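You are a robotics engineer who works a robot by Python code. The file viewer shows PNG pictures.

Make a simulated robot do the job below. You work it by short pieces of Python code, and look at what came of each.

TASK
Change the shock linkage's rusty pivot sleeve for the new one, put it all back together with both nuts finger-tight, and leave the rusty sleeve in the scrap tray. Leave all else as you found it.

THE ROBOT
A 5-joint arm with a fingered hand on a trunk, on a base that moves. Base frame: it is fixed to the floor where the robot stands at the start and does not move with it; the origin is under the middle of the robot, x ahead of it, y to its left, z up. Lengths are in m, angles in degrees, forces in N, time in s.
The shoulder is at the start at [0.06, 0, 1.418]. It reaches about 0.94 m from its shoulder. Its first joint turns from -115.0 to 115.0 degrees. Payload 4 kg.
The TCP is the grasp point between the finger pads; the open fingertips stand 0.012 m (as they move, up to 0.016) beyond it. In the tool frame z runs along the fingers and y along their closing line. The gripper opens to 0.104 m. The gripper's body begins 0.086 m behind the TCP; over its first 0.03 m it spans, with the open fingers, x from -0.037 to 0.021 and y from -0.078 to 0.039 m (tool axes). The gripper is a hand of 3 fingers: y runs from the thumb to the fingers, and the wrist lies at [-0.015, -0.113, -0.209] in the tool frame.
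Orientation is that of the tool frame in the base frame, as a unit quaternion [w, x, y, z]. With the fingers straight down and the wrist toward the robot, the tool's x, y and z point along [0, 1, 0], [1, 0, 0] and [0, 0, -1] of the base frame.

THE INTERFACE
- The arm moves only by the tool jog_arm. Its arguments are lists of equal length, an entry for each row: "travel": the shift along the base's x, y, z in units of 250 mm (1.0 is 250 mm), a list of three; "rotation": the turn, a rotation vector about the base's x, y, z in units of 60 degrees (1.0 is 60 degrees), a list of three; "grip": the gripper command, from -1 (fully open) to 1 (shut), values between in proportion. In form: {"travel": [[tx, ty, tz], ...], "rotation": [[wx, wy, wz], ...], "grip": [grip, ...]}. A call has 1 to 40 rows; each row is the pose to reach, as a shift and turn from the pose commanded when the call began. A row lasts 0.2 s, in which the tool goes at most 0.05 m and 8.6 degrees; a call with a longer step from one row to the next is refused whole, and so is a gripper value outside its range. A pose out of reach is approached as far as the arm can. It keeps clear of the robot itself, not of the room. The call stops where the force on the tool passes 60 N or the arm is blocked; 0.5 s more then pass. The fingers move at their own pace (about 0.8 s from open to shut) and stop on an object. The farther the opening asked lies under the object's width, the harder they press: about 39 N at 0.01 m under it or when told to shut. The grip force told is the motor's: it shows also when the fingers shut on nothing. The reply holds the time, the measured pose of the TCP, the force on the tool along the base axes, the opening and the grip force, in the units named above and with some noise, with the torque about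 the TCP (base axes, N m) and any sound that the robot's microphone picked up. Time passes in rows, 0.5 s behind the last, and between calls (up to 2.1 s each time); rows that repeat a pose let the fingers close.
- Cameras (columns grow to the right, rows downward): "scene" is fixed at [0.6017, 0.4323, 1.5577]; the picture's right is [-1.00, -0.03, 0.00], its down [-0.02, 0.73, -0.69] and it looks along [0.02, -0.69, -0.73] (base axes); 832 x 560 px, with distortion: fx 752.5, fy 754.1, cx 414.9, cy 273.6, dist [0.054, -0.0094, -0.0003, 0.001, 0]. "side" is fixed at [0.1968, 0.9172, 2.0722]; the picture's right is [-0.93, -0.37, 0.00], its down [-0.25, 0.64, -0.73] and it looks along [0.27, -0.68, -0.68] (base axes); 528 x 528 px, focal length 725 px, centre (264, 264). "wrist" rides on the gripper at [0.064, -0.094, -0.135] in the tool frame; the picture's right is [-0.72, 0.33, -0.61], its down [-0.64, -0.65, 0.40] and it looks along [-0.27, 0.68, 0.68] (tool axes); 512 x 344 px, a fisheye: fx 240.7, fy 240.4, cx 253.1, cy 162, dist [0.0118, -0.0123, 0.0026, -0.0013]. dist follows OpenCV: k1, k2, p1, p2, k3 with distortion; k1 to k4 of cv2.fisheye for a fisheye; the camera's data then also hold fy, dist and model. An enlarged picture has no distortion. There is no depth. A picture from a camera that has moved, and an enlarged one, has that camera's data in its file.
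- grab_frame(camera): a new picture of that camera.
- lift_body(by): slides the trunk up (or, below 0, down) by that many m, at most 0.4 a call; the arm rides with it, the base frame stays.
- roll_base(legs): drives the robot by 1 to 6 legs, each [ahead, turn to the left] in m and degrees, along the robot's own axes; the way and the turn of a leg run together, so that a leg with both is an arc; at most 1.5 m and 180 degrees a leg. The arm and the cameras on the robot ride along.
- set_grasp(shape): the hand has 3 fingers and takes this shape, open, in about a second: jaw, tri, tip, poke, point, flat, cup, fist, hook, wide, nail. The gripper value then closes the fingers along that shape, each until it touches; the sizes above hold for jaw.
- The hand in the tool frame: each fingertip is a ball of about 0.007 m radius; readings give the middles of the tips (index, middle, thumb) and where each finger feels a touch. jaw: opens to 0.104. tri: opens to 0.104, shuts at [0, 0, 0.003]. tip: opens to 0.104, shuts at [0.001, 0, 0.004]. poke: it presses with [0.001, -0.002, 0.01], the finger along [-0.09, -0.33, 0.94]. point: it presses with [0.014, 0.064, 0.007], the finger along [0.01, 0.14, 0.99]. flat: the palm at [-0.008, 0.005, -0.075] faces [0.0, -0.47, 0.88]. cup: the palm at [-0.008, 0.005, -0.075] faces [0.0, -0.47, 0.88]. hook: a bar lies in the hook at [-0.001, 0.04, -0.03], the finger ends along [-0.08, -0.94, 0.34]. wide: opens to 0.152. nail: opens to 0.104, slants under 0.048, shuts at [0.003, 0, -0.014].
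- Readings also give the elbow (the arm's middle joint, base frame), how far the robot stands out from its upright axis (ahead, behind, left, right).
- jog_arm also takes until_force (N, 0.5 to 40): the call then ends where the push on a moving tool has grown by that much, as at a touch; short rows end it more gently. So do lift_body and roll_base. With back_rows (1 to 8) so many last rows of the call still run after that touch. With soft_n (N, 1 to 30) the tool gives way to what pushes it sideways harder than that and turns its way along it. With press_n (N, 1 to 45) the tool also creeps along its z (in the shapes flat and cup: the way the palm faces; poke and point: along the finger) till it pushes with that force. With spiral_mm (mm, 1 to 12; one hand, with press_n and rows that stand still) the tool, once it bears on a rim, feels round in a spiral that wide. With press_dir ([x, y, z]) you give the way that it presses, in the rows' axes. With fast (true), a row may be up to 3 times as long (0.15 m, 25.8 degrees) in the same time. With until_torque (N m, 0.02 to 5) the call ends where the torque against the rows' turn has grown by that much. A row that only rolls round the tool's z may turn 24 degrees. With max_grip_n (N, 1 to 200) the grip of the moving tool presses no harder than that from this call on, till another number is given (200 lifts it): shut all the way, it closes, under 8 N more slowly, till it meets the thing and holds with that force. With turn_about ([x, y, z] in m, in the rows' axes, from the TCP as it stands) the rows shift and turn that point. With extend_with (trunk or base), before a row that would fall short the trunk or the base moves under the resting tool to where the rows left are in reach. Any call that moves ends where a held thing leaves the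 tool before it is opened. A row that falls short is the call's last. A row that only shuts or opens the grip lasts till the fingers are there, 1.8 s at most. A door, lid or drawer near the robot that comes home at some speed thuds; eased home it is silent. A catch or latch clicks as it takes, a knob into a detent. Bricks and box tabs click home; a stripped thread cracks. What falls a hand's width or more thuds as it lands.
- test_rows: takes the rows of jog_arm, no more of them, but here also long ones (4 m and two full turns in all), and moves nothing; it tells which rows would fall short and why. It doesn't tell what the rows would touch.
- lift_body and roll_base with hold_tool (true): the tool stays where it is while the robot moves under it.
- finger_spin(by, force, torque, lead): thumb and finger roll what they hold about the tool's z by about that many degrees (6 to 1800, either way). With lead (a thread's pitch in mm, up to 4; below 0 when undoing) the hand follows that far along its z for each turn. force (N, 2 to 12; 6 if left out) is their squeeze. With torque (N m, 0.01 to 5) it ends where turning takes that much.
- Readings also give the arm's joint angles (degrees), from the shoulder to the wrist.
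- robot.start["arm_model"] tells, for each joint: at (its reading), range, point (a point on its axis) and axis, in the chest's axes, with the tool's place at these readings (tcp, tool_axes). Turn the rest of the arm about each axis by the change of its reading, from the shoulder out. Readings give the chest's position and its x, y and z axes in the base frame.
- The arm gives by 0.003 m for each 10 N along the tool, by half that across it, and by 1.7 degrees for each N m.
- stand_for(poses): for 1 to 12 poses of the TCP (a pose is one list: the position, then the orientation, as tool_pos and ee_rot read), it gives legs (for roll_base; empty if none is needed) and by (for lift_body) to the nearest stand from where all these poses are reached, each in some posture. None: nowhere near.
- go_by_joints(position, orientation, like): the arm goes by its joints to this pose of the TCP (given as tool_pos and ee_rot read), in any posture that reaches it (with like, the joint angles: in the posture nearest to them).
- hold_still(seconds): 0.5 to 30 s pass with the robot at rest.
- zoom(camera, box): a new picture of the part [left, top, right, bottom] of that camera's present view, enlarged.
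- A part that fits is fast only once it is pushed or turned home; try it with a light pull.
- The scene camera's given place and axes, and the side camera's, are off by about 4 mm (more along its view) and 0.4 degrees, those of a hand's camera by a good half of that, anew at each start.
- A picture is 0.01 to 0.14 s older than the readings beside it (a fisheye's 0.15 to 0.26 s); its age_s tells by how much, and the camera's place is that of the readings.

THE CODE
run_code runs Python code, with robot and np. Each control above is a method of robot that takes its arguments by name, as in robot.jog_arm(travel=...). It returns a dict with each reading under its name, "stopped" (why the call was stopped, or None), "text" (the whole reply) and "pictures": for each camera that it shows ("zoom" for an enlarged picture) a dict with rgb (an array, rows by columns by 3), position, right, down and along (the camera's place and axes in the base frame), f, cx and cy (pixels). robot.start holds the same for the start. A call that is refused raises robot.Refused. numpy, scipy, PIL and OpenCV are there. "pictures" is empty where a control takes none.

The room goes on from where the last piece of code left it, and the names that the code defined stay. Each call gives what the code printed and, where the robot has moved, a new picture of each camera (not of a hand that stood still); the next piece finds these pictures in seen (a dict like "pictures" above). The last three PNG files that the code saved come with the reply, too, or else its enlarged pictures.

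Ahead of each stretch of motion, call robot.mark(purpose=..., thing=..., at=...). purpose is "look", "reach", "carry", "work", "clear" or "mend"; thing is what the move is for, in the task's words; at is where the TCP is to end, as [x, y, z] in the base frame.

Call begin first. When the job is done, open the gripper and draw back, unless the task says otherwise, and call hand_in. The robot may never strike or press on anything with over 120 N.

Request:
begin()

```text
The code runs in /workdir/runs/start0.
time_s: 0.0
tool_pos: [0.3096, -0.1366, 0.9564]
ee_rot: [0.203, 0.857, 0.454, 0.137]
ft_force: [-0.1, -0.4, 0.0]
ft_torque: [-0.04, 0.04, 0.0]
opening: 0.1037
grasp_force: 0.1
shape: jaw
fingertips: [[0.0062, 0.0571, 0.0025], [-0.0109, 0.0593, 0.0036], [0.0001, -0.0598, 0.002]]
joint angles: [32.2, 96.5, 0.0, 133.4, 0.0, -115.2, 3.1]
elbow: [0.3412, -0.1799, 1.3452]
trunk travel left (down, up): [-0.931, 0.059]
robot x, y, heading: [-0.0037, -0.0013, -0.1]
stands out: [0.426, 0.286, 0.326, 0.326]
chest position: [-0.0, 0.0003, 1.4181]
chest axes: [[1.0, 0.0, 0.0], [0.0, 1.0, 0.0], [0.0, 0.0, 1.0]]
at 0 s; pictures: scene, wrist, side
```

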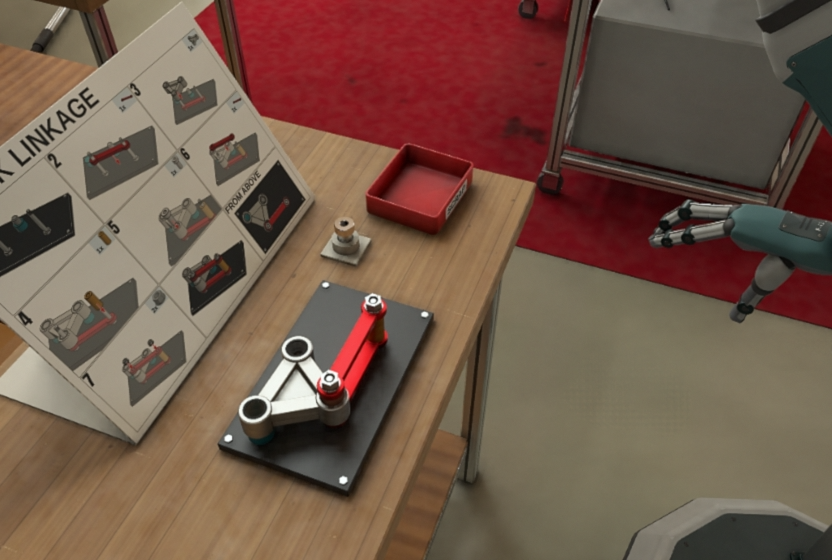

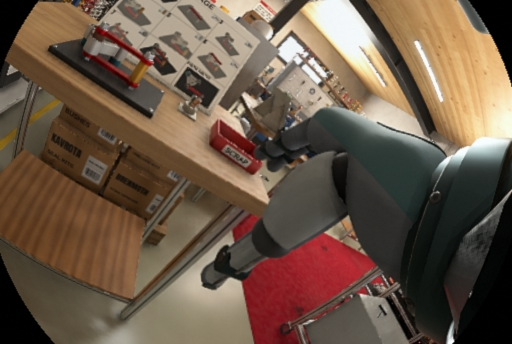

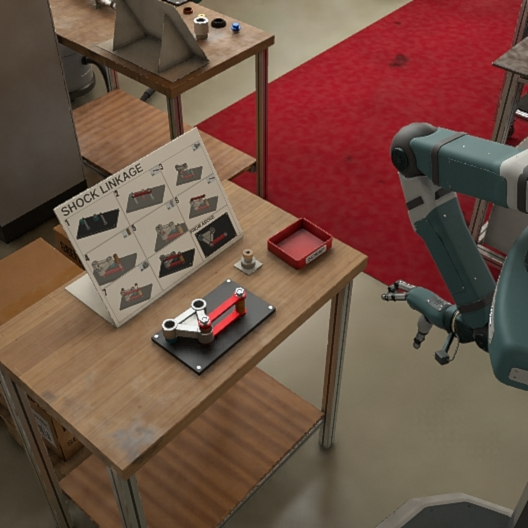

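```python
from PIL import Image
import json
print({k:v for k,v in robot.start.items() if k not in ('pictures','text')})
for k,p in robot.start['pictures'].items():
    print(k,{a:b for a,b in p.items() if a!='rgb'})
def save(p,n):
    Image.fromarray(p['rgb']).save(n)
z1=robot.zoom(camera='scene',box=[210,270,450,500])['pictures']['zoom']; save(z1,'z1.png')
z2=robot.zoom(camera='scene',box=[0,0,330,450])['pictures']['zoom']; save(z2,'z2.png')
z3=robot.zoom(camera='side',box=[50,120,260,330])['pictures']['zoom']; save(z3,'z3.png')
print({a:b for a,b in z1.items() if a!='rgb'}, z1['rgb'].shape)
```

```text
{'stopped': None, 'time_s': 0.0, 'tool_pos': [0.3096, -0.1366, 0.9564], 'ee_rot': [0.203, 0.857, 0.454, 0.137], 'ft_force': [-0.1, -0.4, 0.0], 'ft_torque': [-0.04, 0.04, 0.0], 'opening': 0.1037, 'grasp_force': 0.1, 'shape': 'jaw', 'fingertips': [[0.0062, 0.0571, 0.0025], [-0.0109, 0.0593, 0.0036], [0.0001, -0.0598, 0.002]], 'joint angles': [32.2, 96.5, 0.0, 133.4, 0.0, -115.2, 3.1], 'elbow': [0.3412, -0.1799, 1.3452], 'trunk travel left (down, up)': [-0.931, 0.059], 'robot x, y, heading': [-0.0037, -0.0013, -0.1], 'stands out': [0.426, 0.286, 0.326, 0.326], 'chest position': [-0.0, 0.0003, 1.4181], 'chest axes': [[1.0, 0.0, 0.0], [0.0, 1.0, 0.0], [0.0, 0.0, 1.0]], 'arm_model': {'at': [32.23, 96.53, 0.0, 133.4, 0.0, -115.17, 3.1], 'range': [[-112.0, 112.0], [-18.0, 155.0], [0.0, 0.0], [2.0, 147.0], [0.0, 0.0], [-115.0, 115.0], [-172.0, 172.0]], 'point': [[0.06, 0.0, -0.0999], [0.06, 0.0, 0.0001], [0.1455, -0.054, -0.0115], [0.3416, -0.1776, -0.0757], [0.2885, -0.1441, -0.1773], [0.1324, -0.0457, -0.3325], [0.1861, -0.0796, -0.3619]], 'axis': [[0.0, 0.0, -1.0], [0.5334, 0.8459, 0.0], [0.0, 0.0, 0.0], [0.5334, 0.8459, 0.0], [0.0, 0.0, 0.0], [0.5334, 0.8459, 0.0], [0.7681,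 -0.4843, -0.4189]], 'slides': [False, False, False, False, False, False, False], 'tcp': [0.31, -0.1376, -0.4624], 'tool_axes': [[0.5518, 0.8326, 0.0491], [0.7218, -0.5062, 0.4721], [0.4179, -0.225, -0.8802]]}}
scene {'position': array([0.6017, 0.4323, 1.5577]), 'right': array([-0.9995, -0.0324,  0.    ]), 'down': array([-0.0235,  0.727 , -0.6863]), 'along': array([ 0.0222, -0.6859, -0.7274]), 'f': 752.5, 'cx': 414.9, 'cy': 273.6, 'fy': 754.1, 'dist': array([ 0.054 , -0.0094, -0.0003,  0.001 ,  0.    ]), 'model': 'radial', 'age_s': 0.022}
wrist {'position': array([ 0.2203, -0.0048,  1.0331]), 'right': array([-0.4184, -0.6256,  0.6585]), 'down': array([-0.6563, -0.293 , -0.6954]), 'along': array([ 0.6279, -0.7231, -0.288 ]), 'f': 240.7, 'cx': 253.1, 'cy': 162.0, 'fy': 240.4, 'dist': array([ 0.0118, -0.0123,  0.0026, -0.0013]), 'model': 'fisheye', 'age_s': 0.208}
side {'position': array([0.1968, 0.9172, 2.0722]), 'right': array([-0.9303, -0.3668,  0.    ]), 'down': array([-0.2509,  0.6362, -0.7296]), 'along': array([ 0.2676, -0.6787, -0.6839]), 'f': 725.3, 'cx': 264.0, 'cy': 264.0, 'age_s': 0.039}
{'position': array([0.6017, 0.4323, 1.5577]), 'right': array([-0.9995, -0.0324,  0.    ]), 'down': array([-0.0235,  0.727 , -0.6863]), 'along': array([ 0.0222, -0.6859, -0.7274]), 'f': 1855.2, 'cx': 624.4, 'cy': 8.7, 'age_s': 0.022} (563, 832, 3)
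at 0 s; pictures: z1.png, z2.png, z3.png
```

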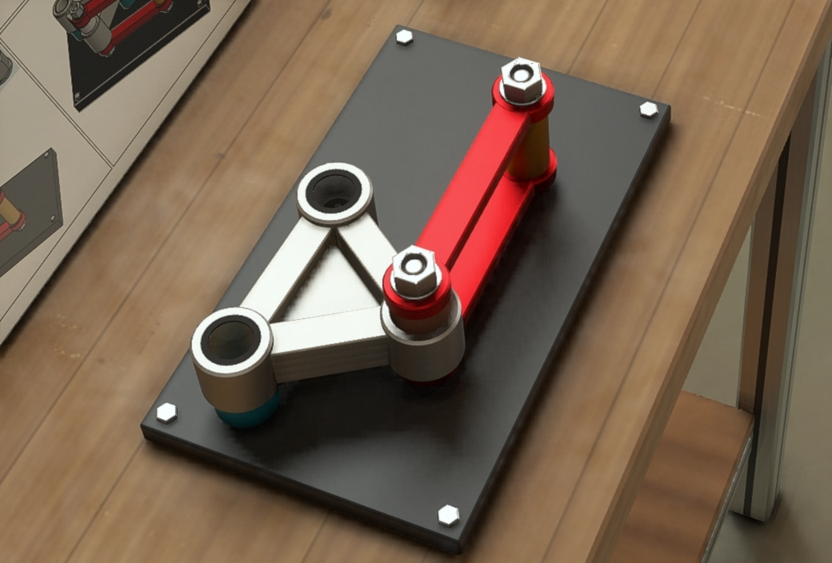

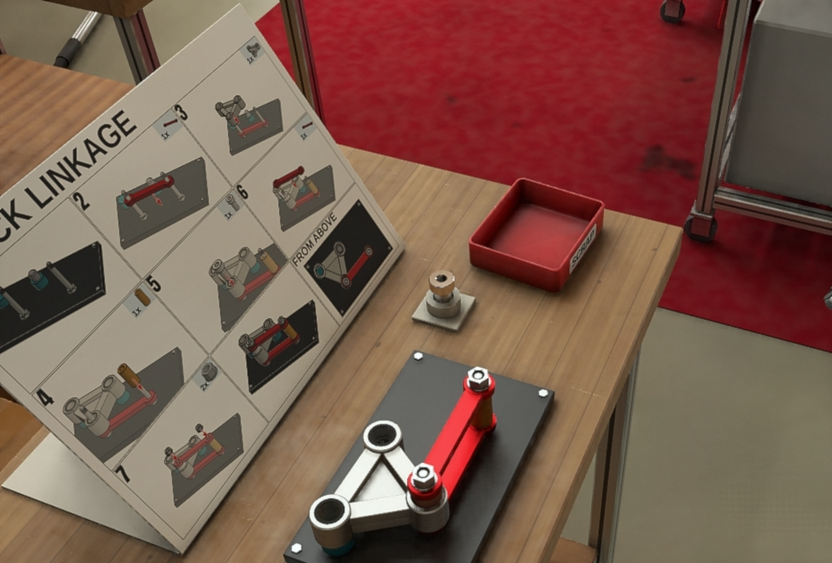

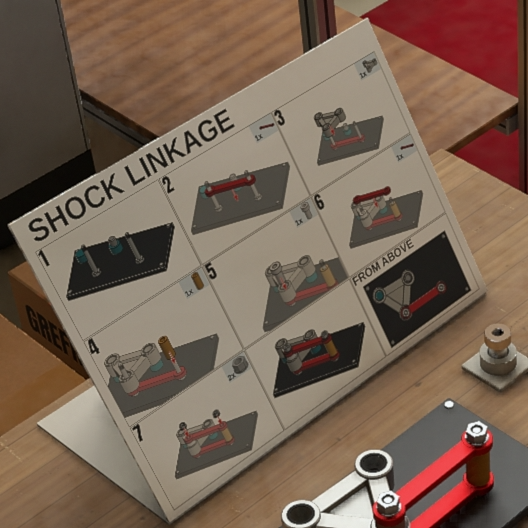

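```python
def Z(cam,box,n):
    p=robot.zoom(camera=cam,box=box)['pictures']['zoom']; save(p,n); return p
a=Z('scene',[20,260,170,370],'z1.png')
b=Z('scene',[120,160,260,270],'z2.png')
c=Z('scene',[100,285,240,420],'z3.png')
```

```text
at 0 s; pictures: z1.png, z2.png, z3.png
```

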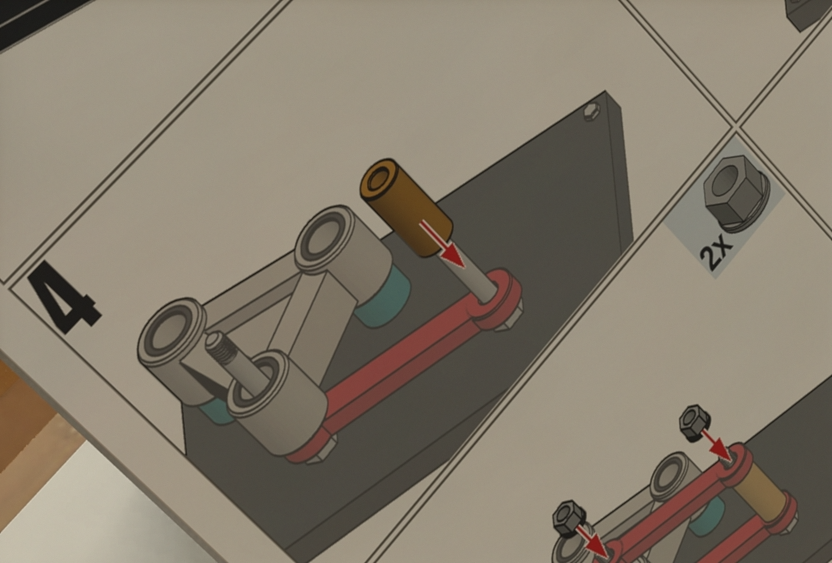

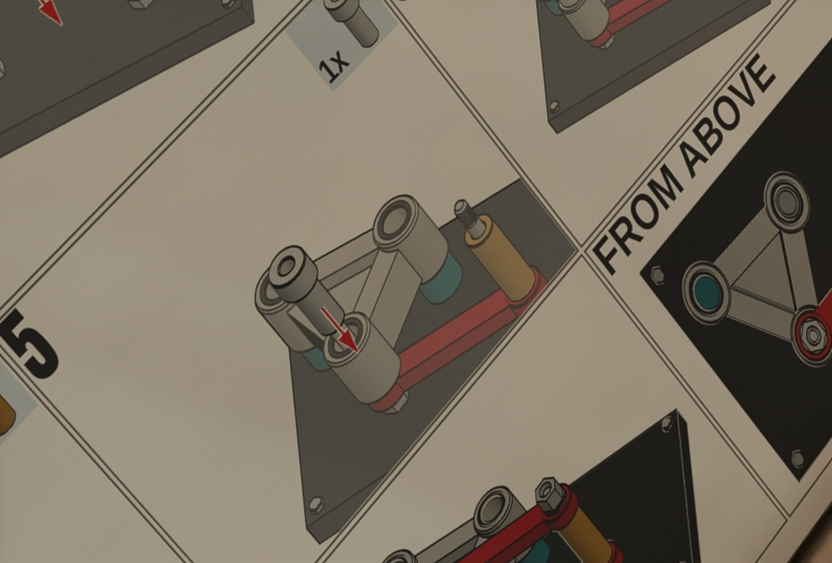

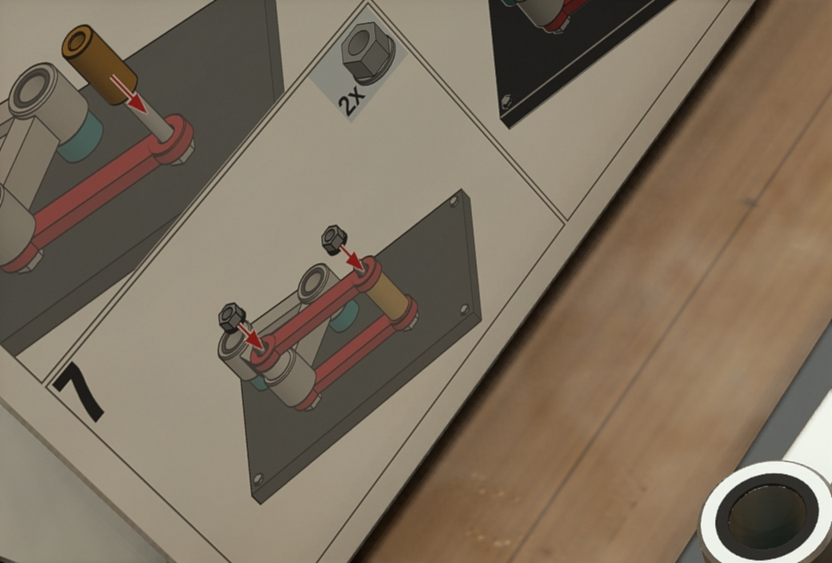

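```python
zs_new=Z('scene',[280,195,410,283],'z1.png')
zs_A=Z('scene',[265,350,395,438],'z2.png')
zs_B=Z('scene',[310,280,440,368],'z3.png')
```

```text
at 0 s; pictures: z1.png, z2.png, z3.png
```

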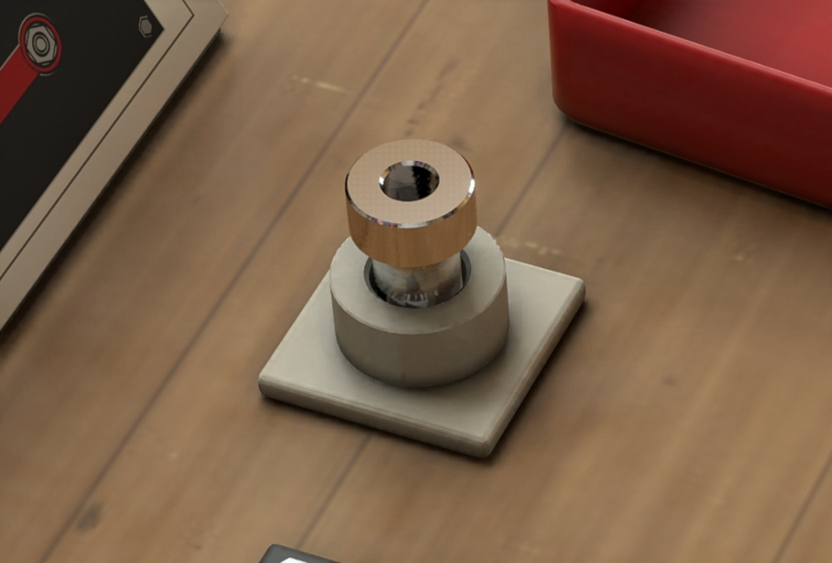

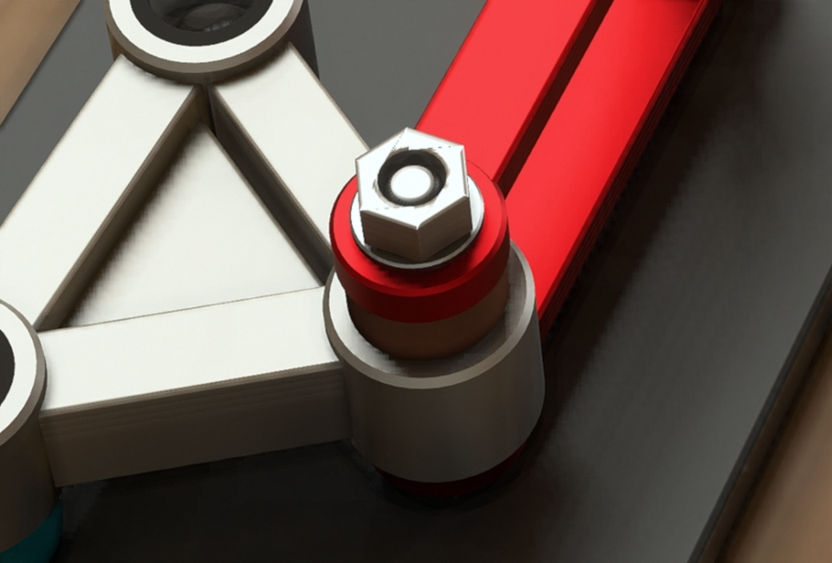

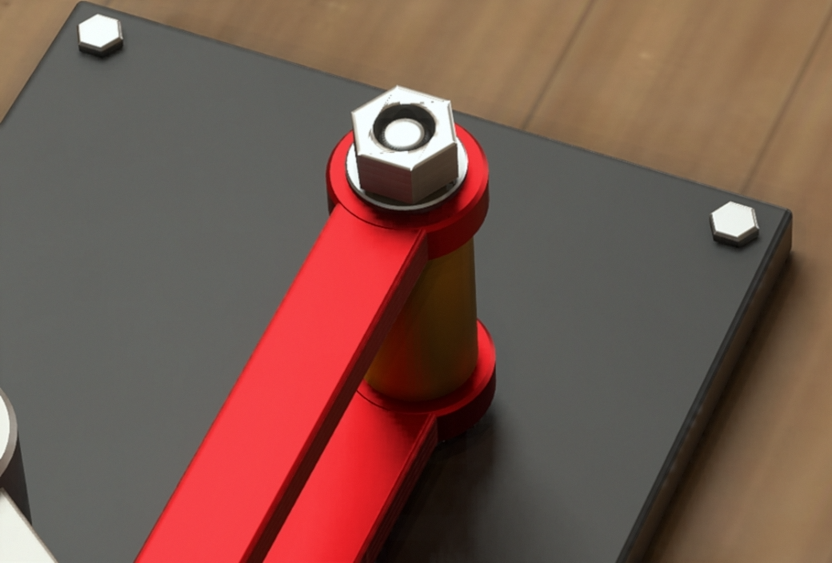

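```python
zd_new=Z('side',[205,220,293,308],'z1.png')
zd_A=Z('side',[150,270,280,380],'z2.png')
zw=Z('wrist',[40,10,220,130],'z3.png')
```

```text
at 0 s; pictures: z1.png, z2.png, z3.png
```

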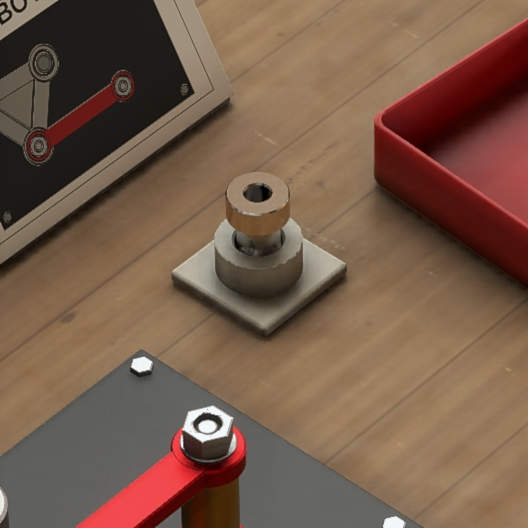

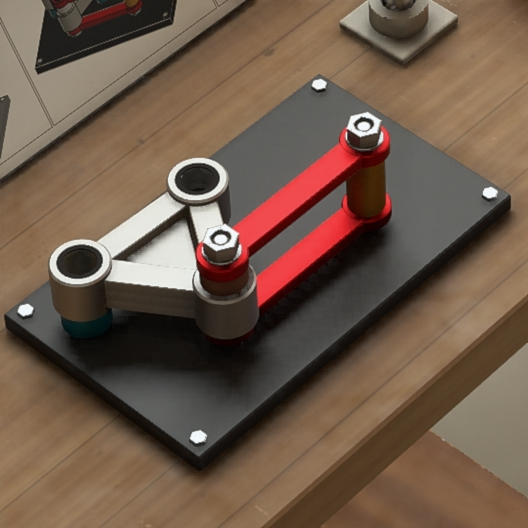

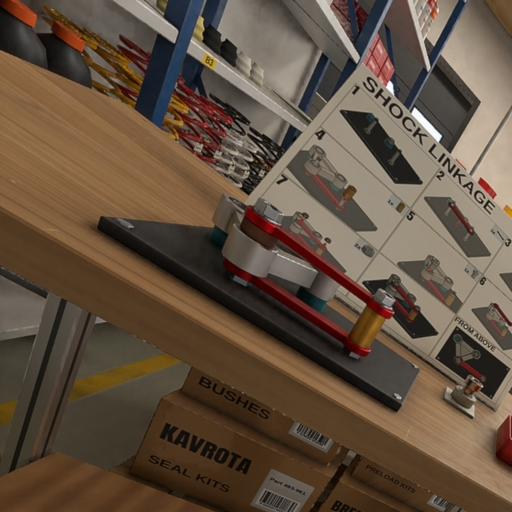

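```python
import cv2
from scipy.spatial.transform import Rotation as Rot
from scipy.optimize import least_squares
np.set_printoptions(precision=4,suppress=True,linewidth=150)
def meta(p): return {a:b for a,b in p.items() if a!='rgb'}
def Rcam(p): return np.array([p['right'],p['down'],p['along']]).T
def ray(p,u,v):
    fy=p.get('fy',p['f'])
    if p.get('model')=='fisheye':
        K=np.array([[p['f'],0,p['cx']],[0,fy,p['cy']],[0,0,1.]])
        x=cv2.fisheye.undistortPoints(np.array([[[u,v]]],float),K,np.array(p['dist'],float))[0,0]
    elif p.get('model')=='radial':
        K=np.array([[p['f'],0,p['cx']],[0,fy,p['cy']],[0,0,1.]])
        x=cv2.undistortPoints(np.array([[[u,v]]],float),K,np.array(p['dist'],float))[0,0]
    else: x=[(u-p['cx'])/p['f'],(v-p['cy'])/fy]
    d=Rcam(p)@np.array([x[0],x[1],1.]); return np.array(p['position'],float),d/np.linalg.norm(d)
def proj(p,X):
    X=np.atleast_2d(X); c=(X-np.array(p['position']))@Rcam(p); fy=p.get('fy',p['f'])
    K=np.array([[p['f'],0,p['cx']],[0,fy,p['cy']],[0,0,1.]])
    if p.get('model')=='fisheye':
        o=cv2.fisheye.projectPoints(c[None].astype(float),np.zeros(3),np.zeros(3),K,np.array(p['dist'],float))[0][0]
    elif p.get('model')=='radial':
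        o=cv2.projectPoints(c.astype(float),np.zeros(3),np.zeros(3),K,np.array(p['dist'],float))[0][:,0]
    else: o=np.c_[c[:,0]/c[:,2]*p['f']+p['cx'],c[:,1]/c[:,2]*fy+p['cy']]
    return o if len(o)>1 else o[0]
def tri(*obs):
    A=np.zeros((3,3));b=np.zeros(3);rs=[]
    for p,u,v in obs:
        o,d=ray(p,u,v);M=np.eye(3)-np.outer(d,d);A+=M;b+=M@o;rs.append((o,M))
    X=np.linalg.solve(A,b); return X,np.array([np.linalg.norm(M@(X-o)) for o,M in rs])
def onz(p,u,v,z):
    o,d=ray(p,u,v); return o+d*(z-o[2])/d[2]
print(meta(zw))
print('A',tri((zs_A,412,178),(zd_A,221,238),(zw,269,206)))
print('B',tri((zs_B,403,126),(zd_A,364,125),(zw,386,293)))
print('N',tri((zs_new,410,181),(zd_new,258,191),(zw,476,379)))
zs_all=z1
for n,o in dict(b1=((z1,404,36),(zd_A,319,85)),b2=((z1,648,109),(zd_A,490,193),(zw,397,395)),b3=((z1,448,515),(zd_A,198,437),(zw,126,222)),b4=((z1,166,411),(zd_A,26,311))).items(): print(n,tri(*o))
for X in [tri((zs_A,412,178),(zd_A,221,238),(zw,269,206))[0],tri((zs_B,403,126),(zd_A,364,125),(zw,386,293))[0]]:
    print(proj(robot.start['pictures']['wrist'],X))
zwA=Z('wrist',[70,10,130,70],'z1.png')
zwB=Z('wrist',[110,45,170,105],'z2.png')
zwN=Z('wrist',[165,80,220,135],'z3.png')
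```

```text
{'position': array([ 0.2203, -0.0048,  1.0331]), 'right': array([-0.4184, -0.6256,  0.6585]), 'down': array([-0.6563, -0.293 , -0.6954]), 'along': array([ 0.6279, -0.7231, -0.288 ]), 'f': 360.6, 'cx': 562.0, 'cy': 480.9, 'age_s': 0.208}
A (array([ 0.6984, -0.004 ,  0.9385]), array([0.0032, 0.0027, 0.0022]))
B (array([ 0.6616, -0.1064,  0.9407]), array([0.0038, 0.0036, 0.002 ]))
N (array([ 0.7116, -0.2714,  0.8998]), array([0.0038, 0.0045, 0.0022]))
b1 (array([ 0.7394, -0.2245,  0.8347]), array([0.001, 0.001]))
b2 (array([ 0.6058, -0.1514,  0.8654]), array([0.0037, 0.0041, 0.0015]))
b3 (array([0.6835, 0.0654, 0.8636]), array([0.0024, 0.0027, 0.0007]))
b4 (array([0.8186, 0.0029, 0.8362]), array([0.0011, 0.0011]))
[106.4613  23.6418]
[151.7997  53.1912]
at 0 s; pictures: z1.png, z2.png, z3.png
```

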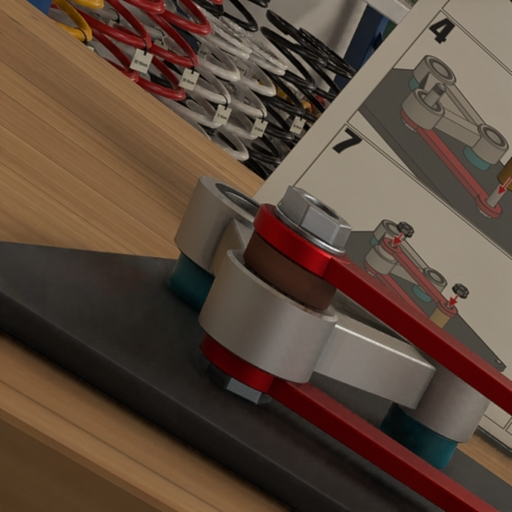

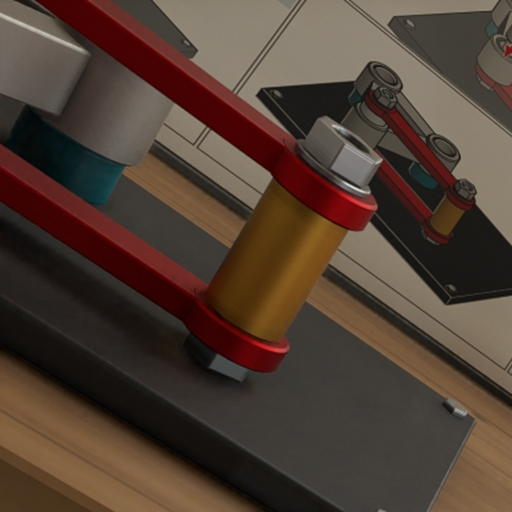

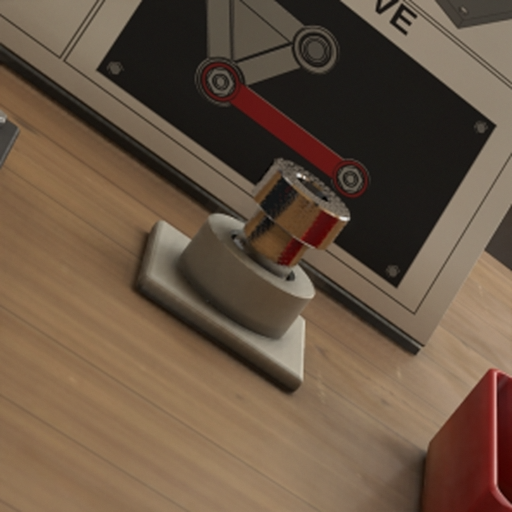

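```python
zd_1=Z('side',[145,285,233,373],'z1.png')
zd_2=Z('side',[200,272,288,360],'z2.png')
zs_3=Z('scene',[210,400,370,505],'z3.png')
```

```text
at 0 s; pictures: z1.png, z2.png, z3.png
```

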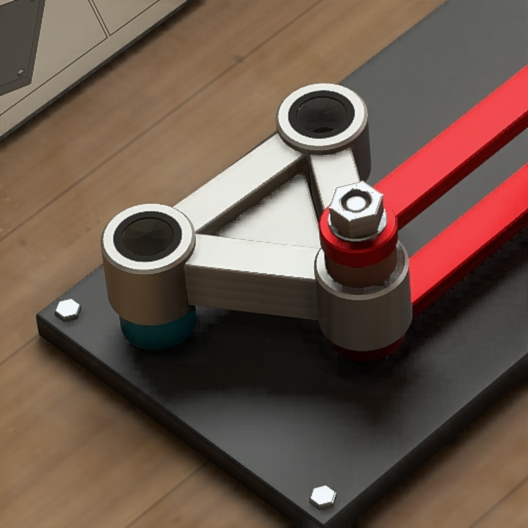

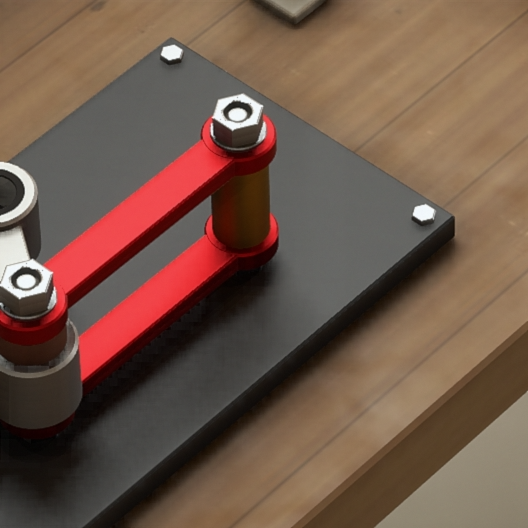

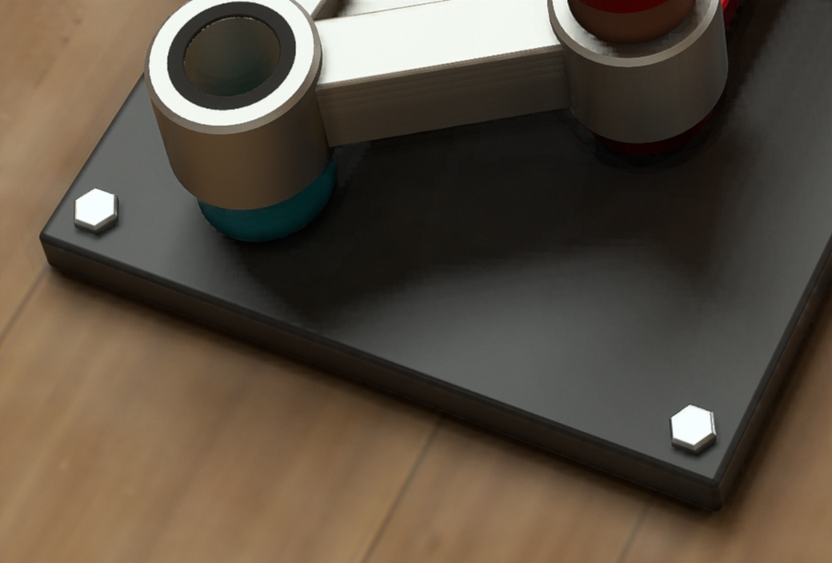

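```python
zs_tray=Z('scene',[350,130,550,265],'z1.png')
zs_hand=Z('scene',[630,190,830,330],'z2.png')
zd_hand=Z('side',[370,265,480,375],'z3.png')
```

```text
at 0 s; pictures: z1.png, z2.png, z3.png
```

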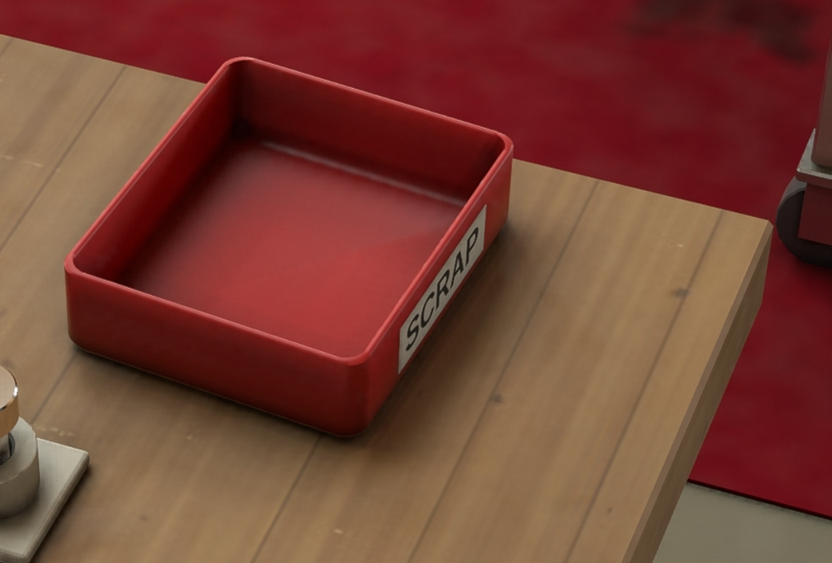

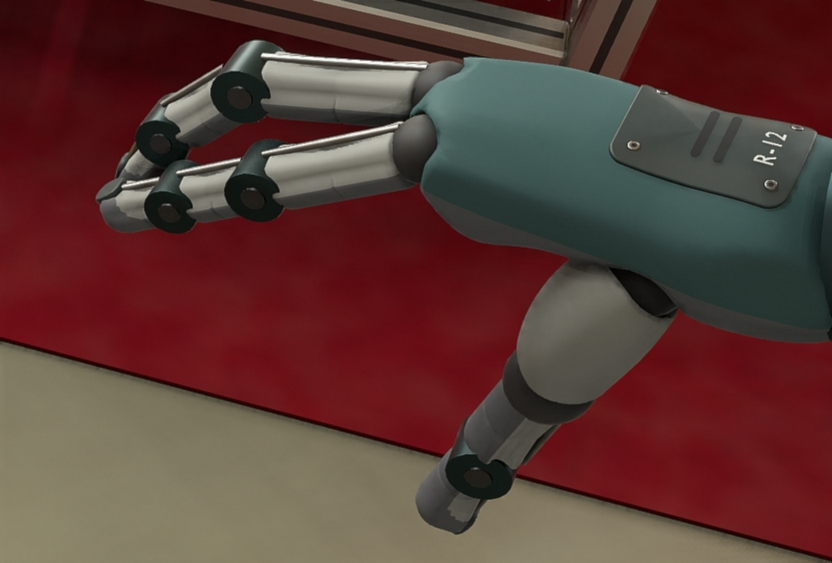

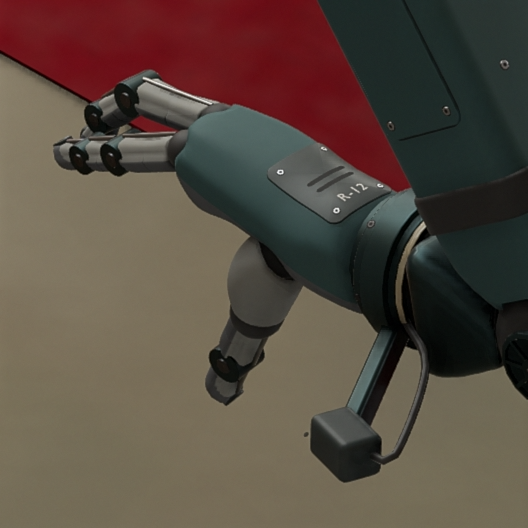

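```python
zw_h=Z('wrist',[180,110,330,300],'z1.png')
zw_c=Z('wrist',[35,20,95,80],'z2.png')
zw_d=Z('wrist',[120,70,180,130],'z3.png')
```

```text
at 0 s; pictures: z1.png, z2.png, z3.png
```

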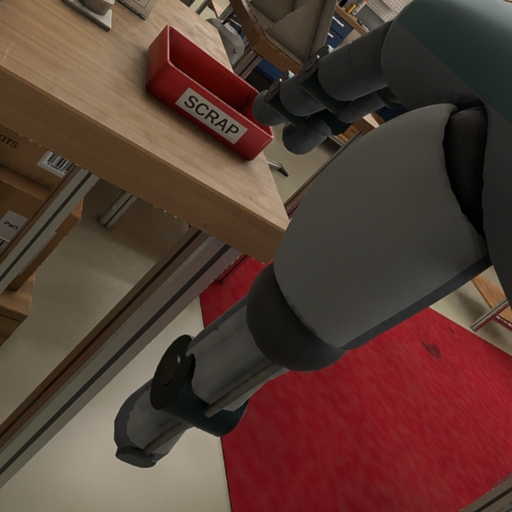

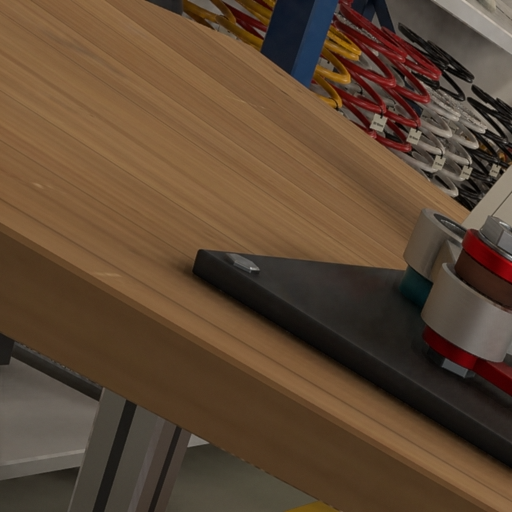

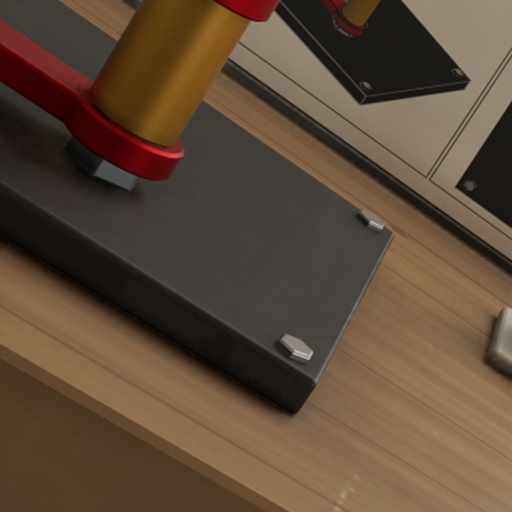

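```python
def Rq(q): return Rot.from_quat([q[1],q[2],q[3],q[0]]).as_matrix()
def qR(R):
    q=Rot.from_matrix(R).as_quat(); return [q[3],q[0],q[1],q[2]]
st=robot.start
R0=Rq(st['ee_rot']);P0=np.array(st['tool_pos'])
tips0=P0+np.array(st['fingertips'])@R0.T
for p in (zs_hand,zd_hand,zw_h): print(proj(p,tips0))
# wrist cam in tool frame
w=st['pictures']['wrist']; Rcw=R0.T@Rcam(w); pcw=R0.T@(w['position']-P0); print(Rcw,pcw)
def camname(p):
    if np.allclose(p['position'],[0.6017,0.4323,1.5577]): return 'scene'
    if np.allclose(p['position'],[0.1968,0.9172,2.0722]): return 'side'
    return 'wrist'
CAL={'scene':np.zeros(6),'side':np.zeros(6),'wrist':np.zeros(6)}
def cor(p,cal=None):
    cal=CAL if cal is None else cal
    c=cal[camname(p)]; R=Rcam(p); U,_,Vt=np.linalg.svd(R); R=U@Vt
    q=dict(p); q['position']=np.array(p['position'])+R@c[:3]; R2=R@Rot.from_rotvec(c[3:]).as_matrix()
    q['right'],q['down'],q['along']=R2.T; return q
OBS=[('A',zs_A,411.5,177.3,1.5),('A',zd_1,356,201.5,1.5),('A',zwA,321,205,2),
('B',zs_B,403.3,127,1.5),('B',zd_2,237,112.5,1.5),('B',zwB,353,139,2),
('N',zs_new,410,181,1.5),('N',zd_new,258,191,1.5),('N',zwN,309,186,2),
('b1',zs_B,100,32,1.5),('b1',zd_2,171.5,52.5,1.5),('b1',zw_d,372,217.5,2),
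('b2',zs_B,735,220,1.5),('b2',zd_2,424,213,1.5),('b2',zw_d,297,345.5,2),
('b3',zs_3,693,427,1.5),('b3',zd_1,323,495.5,1.5),('b3',zw_c,243,261,2),
('b4',zs_3,95.5,208.5,1.5),('b4',zd_1,68,308,1.5),
('tc',zs_tray,770,221,2),('tc',zw_h,289,231,2),('tc',st['pictures']['side'],368,257,1),
('r1',zs_3,232,56,2),('r1',zd_1,148,236.5,2),
('s1',zs_new,259,381,3),('s1',zd_new,172,273,2),('s1',zwN,160,220,3),
('s2',zs_new,488,447,3),('s2',zd_new,267,327,2),('s2',zwN,141,275,4),
('s3',zs_new,586,282,3),('s3',zd_new,347,264,2),('s3',zwN,302,381,4),
('ti',zs_hand,124,211,8),('ti',zd_hand,66,156,6),('ti',zw_h,272,110,5),
('tt',zs_hand,445,503,8),('tt',zd_hand,224,386,6),('tt',zw_h,143,428,10),
]
KNOWN={'ti':(tips0[0],0.0015),'tt':(tips0[2],0.0015)}
def bundle(OBS,KNOWN,extra=None,verbose=True):
    names=sorted({o[0] for o in OBS}); X0=[]
    for n in names:
        ob=[(cor(o[1]),o[2],o[3]) for o in OBS if o[0]==n]
        X0.append(KNOWN[n][0] if n in KNOWN else tri(*ob)[0])
    cams=['scene','side','wrist']
    sig={'scene':[.003,.003,.005,.005,.005,.005],'side':[.003,.003,.005,.005,.005,.005],'wrist':[.0015,.0015,.002,.003,.003,.003]}
    def unpack(x): return {c:x[6*i:6*i+6] for i,c in enumerate(cams)},{n:x[18+3*i:21+3*i] for i,n in enumerate(names)}
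    def res(x):
        cal,X=unpack(x); r=[]; cache={}
        for n,p,u,v,s in OBS:
            if id(p) not in cache: cache[id(p)]=cor(p,cal)
            r+=list((proj(cache[id(p)],X[n])-[u,v])/s)
        for c in cams: r+=list(cal[c]/sig[c])
        for n,(Y,s) in KNOWN.items():
            if n in X: r+=list((X[n]-Y)/s)
        if extra: r+=list(extra(X))
        return np.array(r)
    s=least_squares(res,np.r_[np.concatenate([CAL[c] for c in cams]),np.concatenate(X0)],x_scale=1e-3,loss='soft_l1',f_scale=2)
    cal,X=unpack(s.x); C=np.linalg.inv(s.jac.T@s.jac); sd=np.sqrt(np.diag(C))
    if verbose:
        for c in cams: print(c,cal[c])
        for i,n in enumerate(names): print(n,X[n],sd[18+3*i:21+3*i])
        r=res(s.x)
        print('big',[(o[0],camname(o[1]),np.round(r[2*i:2*i+2],1)) for i,o in enumerate(OBS) if np.abs(r[2*i:2*i+2]).max()>1.5])
    return cal,X
def ex(X):
    return [(X['A'][2]-X['B'][2])/.0002]+[(X[b][2]-X['b1'][2])/.0001 for b in('b2','b3','b4')]+[(X[b][2]-X['s1'][2])/.0003 for b in('s2','s3')]
cal,X=bundle(OBS,KNOWN,ex); CAL.update(cal)
print(np.linalg.norm(X['A']-X['B']),np.degrees(np.arctan2(*(X['A']-X['B'])[:2])))
```

```text
[[141.959  224.6869]
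 [157.6124 187.1891]
 [460.8184 518.9151]]
[[ 59.2013 155.9166]
 [ 84.428  137.8687]
 [211.9337 383.144 ]]
[[269.2684 110.7296]
 [300.6584 137.1648]
 [138.896  440.6341]]
[[-0.7184 -0.6405 -0.2715]
 [ 0.325  -0.6541  0.6831]
 [-0.6151  0.4026  0.6781]] [ 0.0645 -0.0949 -0.1344]
scene [ 0.0005  0.0012 -0.0005 -0.0027  0.0012  0.0017]
side [ 0.0004 -0.0014  0.0024 -0.001  -0.0039 -0.0036]
wrist [ 0.0001  0.0004 -0.0043 -0.001   0.0017  0.0005]
A [ 0.6997 -0.0013  0.9398] [0.0019 0.0018 0.0017]
B [ 0.6633 -0.1052  0.9398] [0.0018 0.0019 0.0017]
N [ 0.7136 -0.2706  0.8975] [0.0022 0.0024 0.002 ]
b1 [ 0.7316 -0.1941  0.8639] [0.0022 0.0022 0.0019]
b2 [ 0.6071 -0.1502  0.8639] [0.0018 0.0019 0.0019]
b3 [0.6842 0.0687 0.8639] [0.0019 0.0018 0.0019]
b4 [0.8088 0.0246 0.8639] [0.0024 0.002  0.0019]
r1 [0.7758 0.0162 0.9078] [0.0026 0.0033 0.0045]
s1 [ 0.7459 -0.2557  0.855 ] [0.0023 0.0025 0.0021]
s2 [ 0.6975 -0.2386  0.8551] [0.0022 0.0024 0.0021]
s3 [ 0.6813 -0.2866  0.855 ] [0.0022 0.0025 0.0021]
tc [ 0.4537 -0.4091  0.8542] [0.0018 0.0037 0.0028]
ti [ 0.3562 -0.1614  0.9814] [0.0013 0.0013 0.0012]
tt [ 0.2679 -0.1071  0.9262] [0.0012 0.0013 0.0013]
big [('N', 'wrist', array([ 1.7, -0.2])), ('tc', 'wrist', array([1.6, 0.3])), ('tc', 'side', array([-1.5, -0.8]))]
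0.1100356450677461 19.32406733797945
at 0 s; pictures: none, as the robot has not moved
```

```python
def axis_meas(p,c,u,v):
    # closest approach of pixel ray to the vertical axis through c: (distance, height)
    o,d=ray(cor(p),u,v); t=((np.array(c[:2])-o[:2])@d[:2])/(d[:2]@d[:2]); Y=o+t*d
    return np.linalg.norm(Y[:2]-c[:2]).round(4),Y[2].round(4)
A=X['A'].copy();B=X['B'].copy();N=X['N'].copy()
print('B')
for n,uv in dict(nutTopL=(324,116),nutTopR=(382,161),flL=(301,142),flR=(371,190),linkTopL=(287,145),linkTopR=(377,204),linkBotL=(274,170),linkBotR=(364,229),spL=(274,178),spR=(347,229),spBL=(207,291),spBR=(284,338),lowBotR=(277,369)).items(): print(n,axis_meas(zwB,B,*uv))
print('A')
for n,uv in dict(nutTopL=(291,185),nutTopR=(350,226),flL=(277,206),linkTopL=(262,205),linkBotL=(253,229),headL=(253,233),headBL=(243,257),headBR=(326,308),headR=(337,284),bossL=(231,251),bossR=(337,317),bossBL=(199,316),bossBR=(308,381)).items(): print(n,axis_meas(zwA,A,*uv))
print('N')
for n,uv in dict(topL=(276,159),topR=(350,211),hbL=(253,194),hbR=(326,246),bodyL=(258,210),bodyR=(300,262),standL=(211,215),standR=(314,292),standBL=(180,266)).items(): print(n,axis_meas(zwN,N,*uv))
print('N scene',[axis_meas(zs_new,N,*uv) for uv in [(346,186),(476,182),(349,226),(478,224),(379,181),(440,181),(372,268),(461,268),(364,267),(472,267)]])
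for nm,p,vs in (('A',zs_A,[(407,128),(463,147),(468,195),(417,227),(358,207),(356,160)]),('B',zs_B,[(398,86),(451,102),(455,142),(410,168),(355,152),(351,112)])):
    V=np.array([onz(cor(p),*v,0.9395) for v in vs]); c=V.mean(0); print(nm,c,np.linalg.norm(V-c,axis=1),np.degrees(np.arctan2((V-c)[:,1],(V-c)[:,0])))
print('tray',[onz(cor(zs_tray),*v,0.885) for v in [(238,55),(515,140),(355,365),(62,268)]],[onz(cor(zs_tray),*v,0.85) for v in [(72,345),(350,438)]])
sc=cor(st['pictures']['scene'])
print('edge',[onz(sc,*v,0.85) for v in [(535,182),(460,360),(375,559)]])
print('board foot',[onz(sc,*v,0.85) for v in [(315,202),(135,443)]])
print('board top',tri((sc,182,3),(cor(st['pictures']['side']),196,127)))
print('plate',[onz(sc,*v,0.861) for v in [(323,281),(435,313),(349,487),(219,443)]])
```

```text
B
nutTopL (np.float64(0.0082), np.float64(0.9405))
nutTopR (np.float64(0.0088), np.float64(0.94))
flL (np.float64(0.0096), np.float64(0.9307))
flR (np.float64(0.0103), np.float64(0.9313))
linkTopL (np.float64(0.0119), np.float64(0.9277))
linkTopR (np.float64(0.0133), np.float64(0.9291))
linkBotL (np.float64(0.0116), np.float64(0.9197))
linkBotR (np.float64(0.0139), np.float64(0.9208))
spL (np.float64(0.0106), np.float64(0.9178))
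spR (np.float64(0.0104), np.float64(0.9178))
spBL (np.float64(0.0104), np.float64(0.8786))
spBR (np.float64(0.0116), np.float64(0.8792))
lowBotR (np.float64(0.0143), np.float64(0.8697))
A
nutTopL (np.float64(0.0091), np.float64(0.9394))
nutTopR (np.float64(0.0089), np.float64(0.9394))
flL (np.float64(0.0101), np.float64(0.9301))
linkTopL (np.float64(0.0135), np.float64(0.9274))
linkBotL (np.float64(0.0132), np.float64(0.9181))
headL (np.float64(0.0128), np.float64(0.9169))
headBL (np.float64(0.0126), np.float64(0.9073))
headBR (np.float64(0.0127), np.float64(0.9077))
headR (np.float64(0.0125), np.float64(0.9181))
bossL (np.float64(0.0159), np.float64(0.9068))
bossR (np.float64(0.0165), np.float64(0.9071))
bossBL (np.float64(0.0167), np.float64(0.8791))
bossBR (np.float64(0.0171), np.float64(0.8783))
N
topL (np.float64(0.012), np.float64(0.8969))
topR (np.float64(0.0122), np.float64(0.8986))
hbL (np.float64(0.0113), np.float64(0.8847))
hbR (np.float64(0.0129), np.float64(0.886))
bodyL (np.float64(0.0077), np.float64(0.8819))
bodyR (np.float64(0.0099), np.float64(0.8774))
standL (np.float64(0.0169), np.float64(0.8723))
standR (np.float64(0.018), np.float64(0.873))
standBL (np.float64(0.0154), np.float64(0.8544))
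N scene [(np.float64(0.0127), np.float64(0.898)), (np.float64(0.0132), np.float64(0.896)), (np.float64(0.013), np.float64(0.887)), (np.float64(0.0129), np.float64(0.8844)), (np.float64(0.0061), np.float64(0.8984)), (np.float64(0.006), np.float64(0.8969)), (np.float64(0.0093), np.float64(0.8747)), (np.float64(0.0087), np.float64(0.8724)), (np.float64(0.0109), np.float64(0.8752)), (np.float64(0.011), np.float64(0.8725))]
A [ 0.6998 -0.0017  0.9395] [0.0095 0.0095 0.0096 0.0095 0.0096 0.0095] [ -79.5373 -141.3232  161.2623  101.2844   37.3166  -18.2703]
B [ 0.6633 -0.1055  0.9395] [0.0094 0.0097 0.0095 0.0093 0.0098 0.0097] [ -80.4867 -142.8605  160.7172  100.8158   37.0946  -18.6401]
tray [array([ 0.6398, -0.4575,  0.885 ]), array([ 0.5437, -0.413 ,  0.885 ]), array([ 0.5968, -0.2983,  0.885 ]), array([ 0.6929, -0.3421,  0.885 ])] [array([ 0.6913, -0.3435,  0.85  ]), array([ 0.5978, -0.3014,  0.85  ])]
edge [array([ 0.453 , -0.4167,  0.85  ]), array([ 0.5649, -0.094 ,  0.85  ]), array([0.6481, 0.1407, 0.85  ])]
board foot [array([ 0.7668, -0.3639,  0.85  ]), array([0.9099, 0.024 , 0.85  ])]
board top (array([ 0.9079, -0.4196,  1.1132]), array([0.0007, 0.0007]))
plate [array([ 0.7363, -0.2033,  0.861 ]), array([ 0.5949, -0.155 ,  0.861 ]), array([0.6782, 0.0742, 0.861 ]), array([0.8182, 0.0284, 0.861 ])]
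at 0 s; pictures: none, as the robot has not moved
```

```python
am=st['arm_model']
def fk(q):
    R=np.eye(3);T=np.zeros(3)
    for i in range(7):
        a=np.array(am['axis'][i]); 
        if np.linalg.norm(a)<.5: continue
        a=a/np.linalg.norm(a); p=np.array(am['point'][i]); Ri=Rot.from_rotvec(a*np.radians(q[i]-am['at'][i])).as_matrix()
        T=R@(p-Ri@p)+T; R=R@Ri
    return R@np.array(am['tcp'])+T, R@np.array(am['tool_axes']).T
for q in ([0,96.5,0,133.4,0,-115.2,0],[0,80,0,100,0,-37,0],[0,80,0,100,0,-30,0]):
    p,R=fk(q);print(p,R.T)
ang=np.radians(19.4); nn=np.array([np.cos(ang),-np.sin(ang),0]); tt=np.array([np.sin(ang),np.cos(ang),0])
def NT(p): return np.array([np.dot(p[:2],nn[:2]),np.dot(p[:2],tt[:2])])
def XY(n,t,z): return nn*n+tt*t+np.array([0,0,z])
print(NT(A),NT(B),NT(N),NT((A+B)/2))
def drive(legs):
    x=y=h=0
    for d,a in legs:
        a=np.radians(a); c=d if abs(a)<1e-6 else 2*d/a*np.sin(a/2)
        x+=c*np.cos(h+a/2);y+=c*np.sin(h+a/2);h+=a
    return np.array([x,y]),h,NT(np.array([x+.06*np.cos(h),y+.06*np.sin(h)]))
print(drive([[0.05,32],[0.109,0]]))
```

```text
[ 0.3448  0.015  -0.4629] [[ 0.0001  1.0001 -0.    ]
 [ 0.8805 -0.0001  0.4741]
 [ 0.4741 -0.     -0.8805]]
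[ 0.5514  0.015  -0.5416] [[ 0.0001  1.0001 -0.    ]
 [ 1.0001 -0.0001 -0.    ]
 [-0.      0.     -1.    ]]
[ 0.5251  0.015  -0.5539] [[ 0.0001  1.0001 -0.    ]
 [ 0.9926 -0.0001 -0.1219]
 [-0.1219  0.     -0.9925]]
[0.6604 0.2312] [0.6606 0.1211] [ 0.7629 -0.0182] [0.6605 0.1762]
(array([0.1399, 0.0714]), np.float64(0.5585053606381855), array([0.1457, 0.1607]))
at 0 s; pictures: none, as the robot has not moved
```

```python
b,h,_=drive([[0.05,32],[0.109,0]])
e=np.r_[b,0]+Rot.from_euler('z',h).apply(P0)
robot.mark(purpose='reach',thing='nuts on the shock linkage',at=[round(float(v),3) for v in e])
r=robot.roll_base(legs=[[0.05,32],[0.109,0]])
print(r['text'])
for i in range(4):
    g=robot.grab_frame(camera='wrist'); print({k:v for k,v in g.items() if k not in('pictures','text')}, g['pictures']['wrist']['position'])
```

```text
time_s: 2.9
tool_pos: [0.47, 0.131, 0.9577]
ee_rot: [0.155, 0.689, 0.682, 0.19]
ft_force: [0.0, 0.4, 0.2]
ft_torque: [-0.03, -0.01, -0.03]
opening: 0.1037
grasp_force: 0.0
shape: jaw
fingertips: [[0.0062, 0.0571, 0.0025], [-0.0109, 0.0593, 0.0036], [0.0001, -0.0598, 0.002]]
joint angles: [32.3, 96.5, 0.0, 133.4, 0.0, -115.2, 3.1]
elbow: [0.5201, 0.1177, 1.3415]
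trunk travel left (down, up): [-0.931, 0.059]
robot x, y, heading: [0.1361, 0.0743, 33.6]
stands out: [0.424, 0.286, 0.326, 0.326]
chest position: [0.1356, 0.0728, 1.4177]
chest axes: [[0.8324, 0.5542, 0.0017], [-0.5542, 0.8324, 0.0], [-0.0014, -0.0009, 1.0]]
{'stopped': None, 'taken': ''} [0.323  0.1914 1.034 ]
{'stopped': None, 'taken': ''} [0.323  0.1914 1.034 ]
{'stopped': None, 'taken': ''} [0.323  0.1914 1.034 ]
{'stopped': None, 'taken': ''} [0.323  0.1914 1.034 ]
at 3 s; pictures: scene, wrist, side
```

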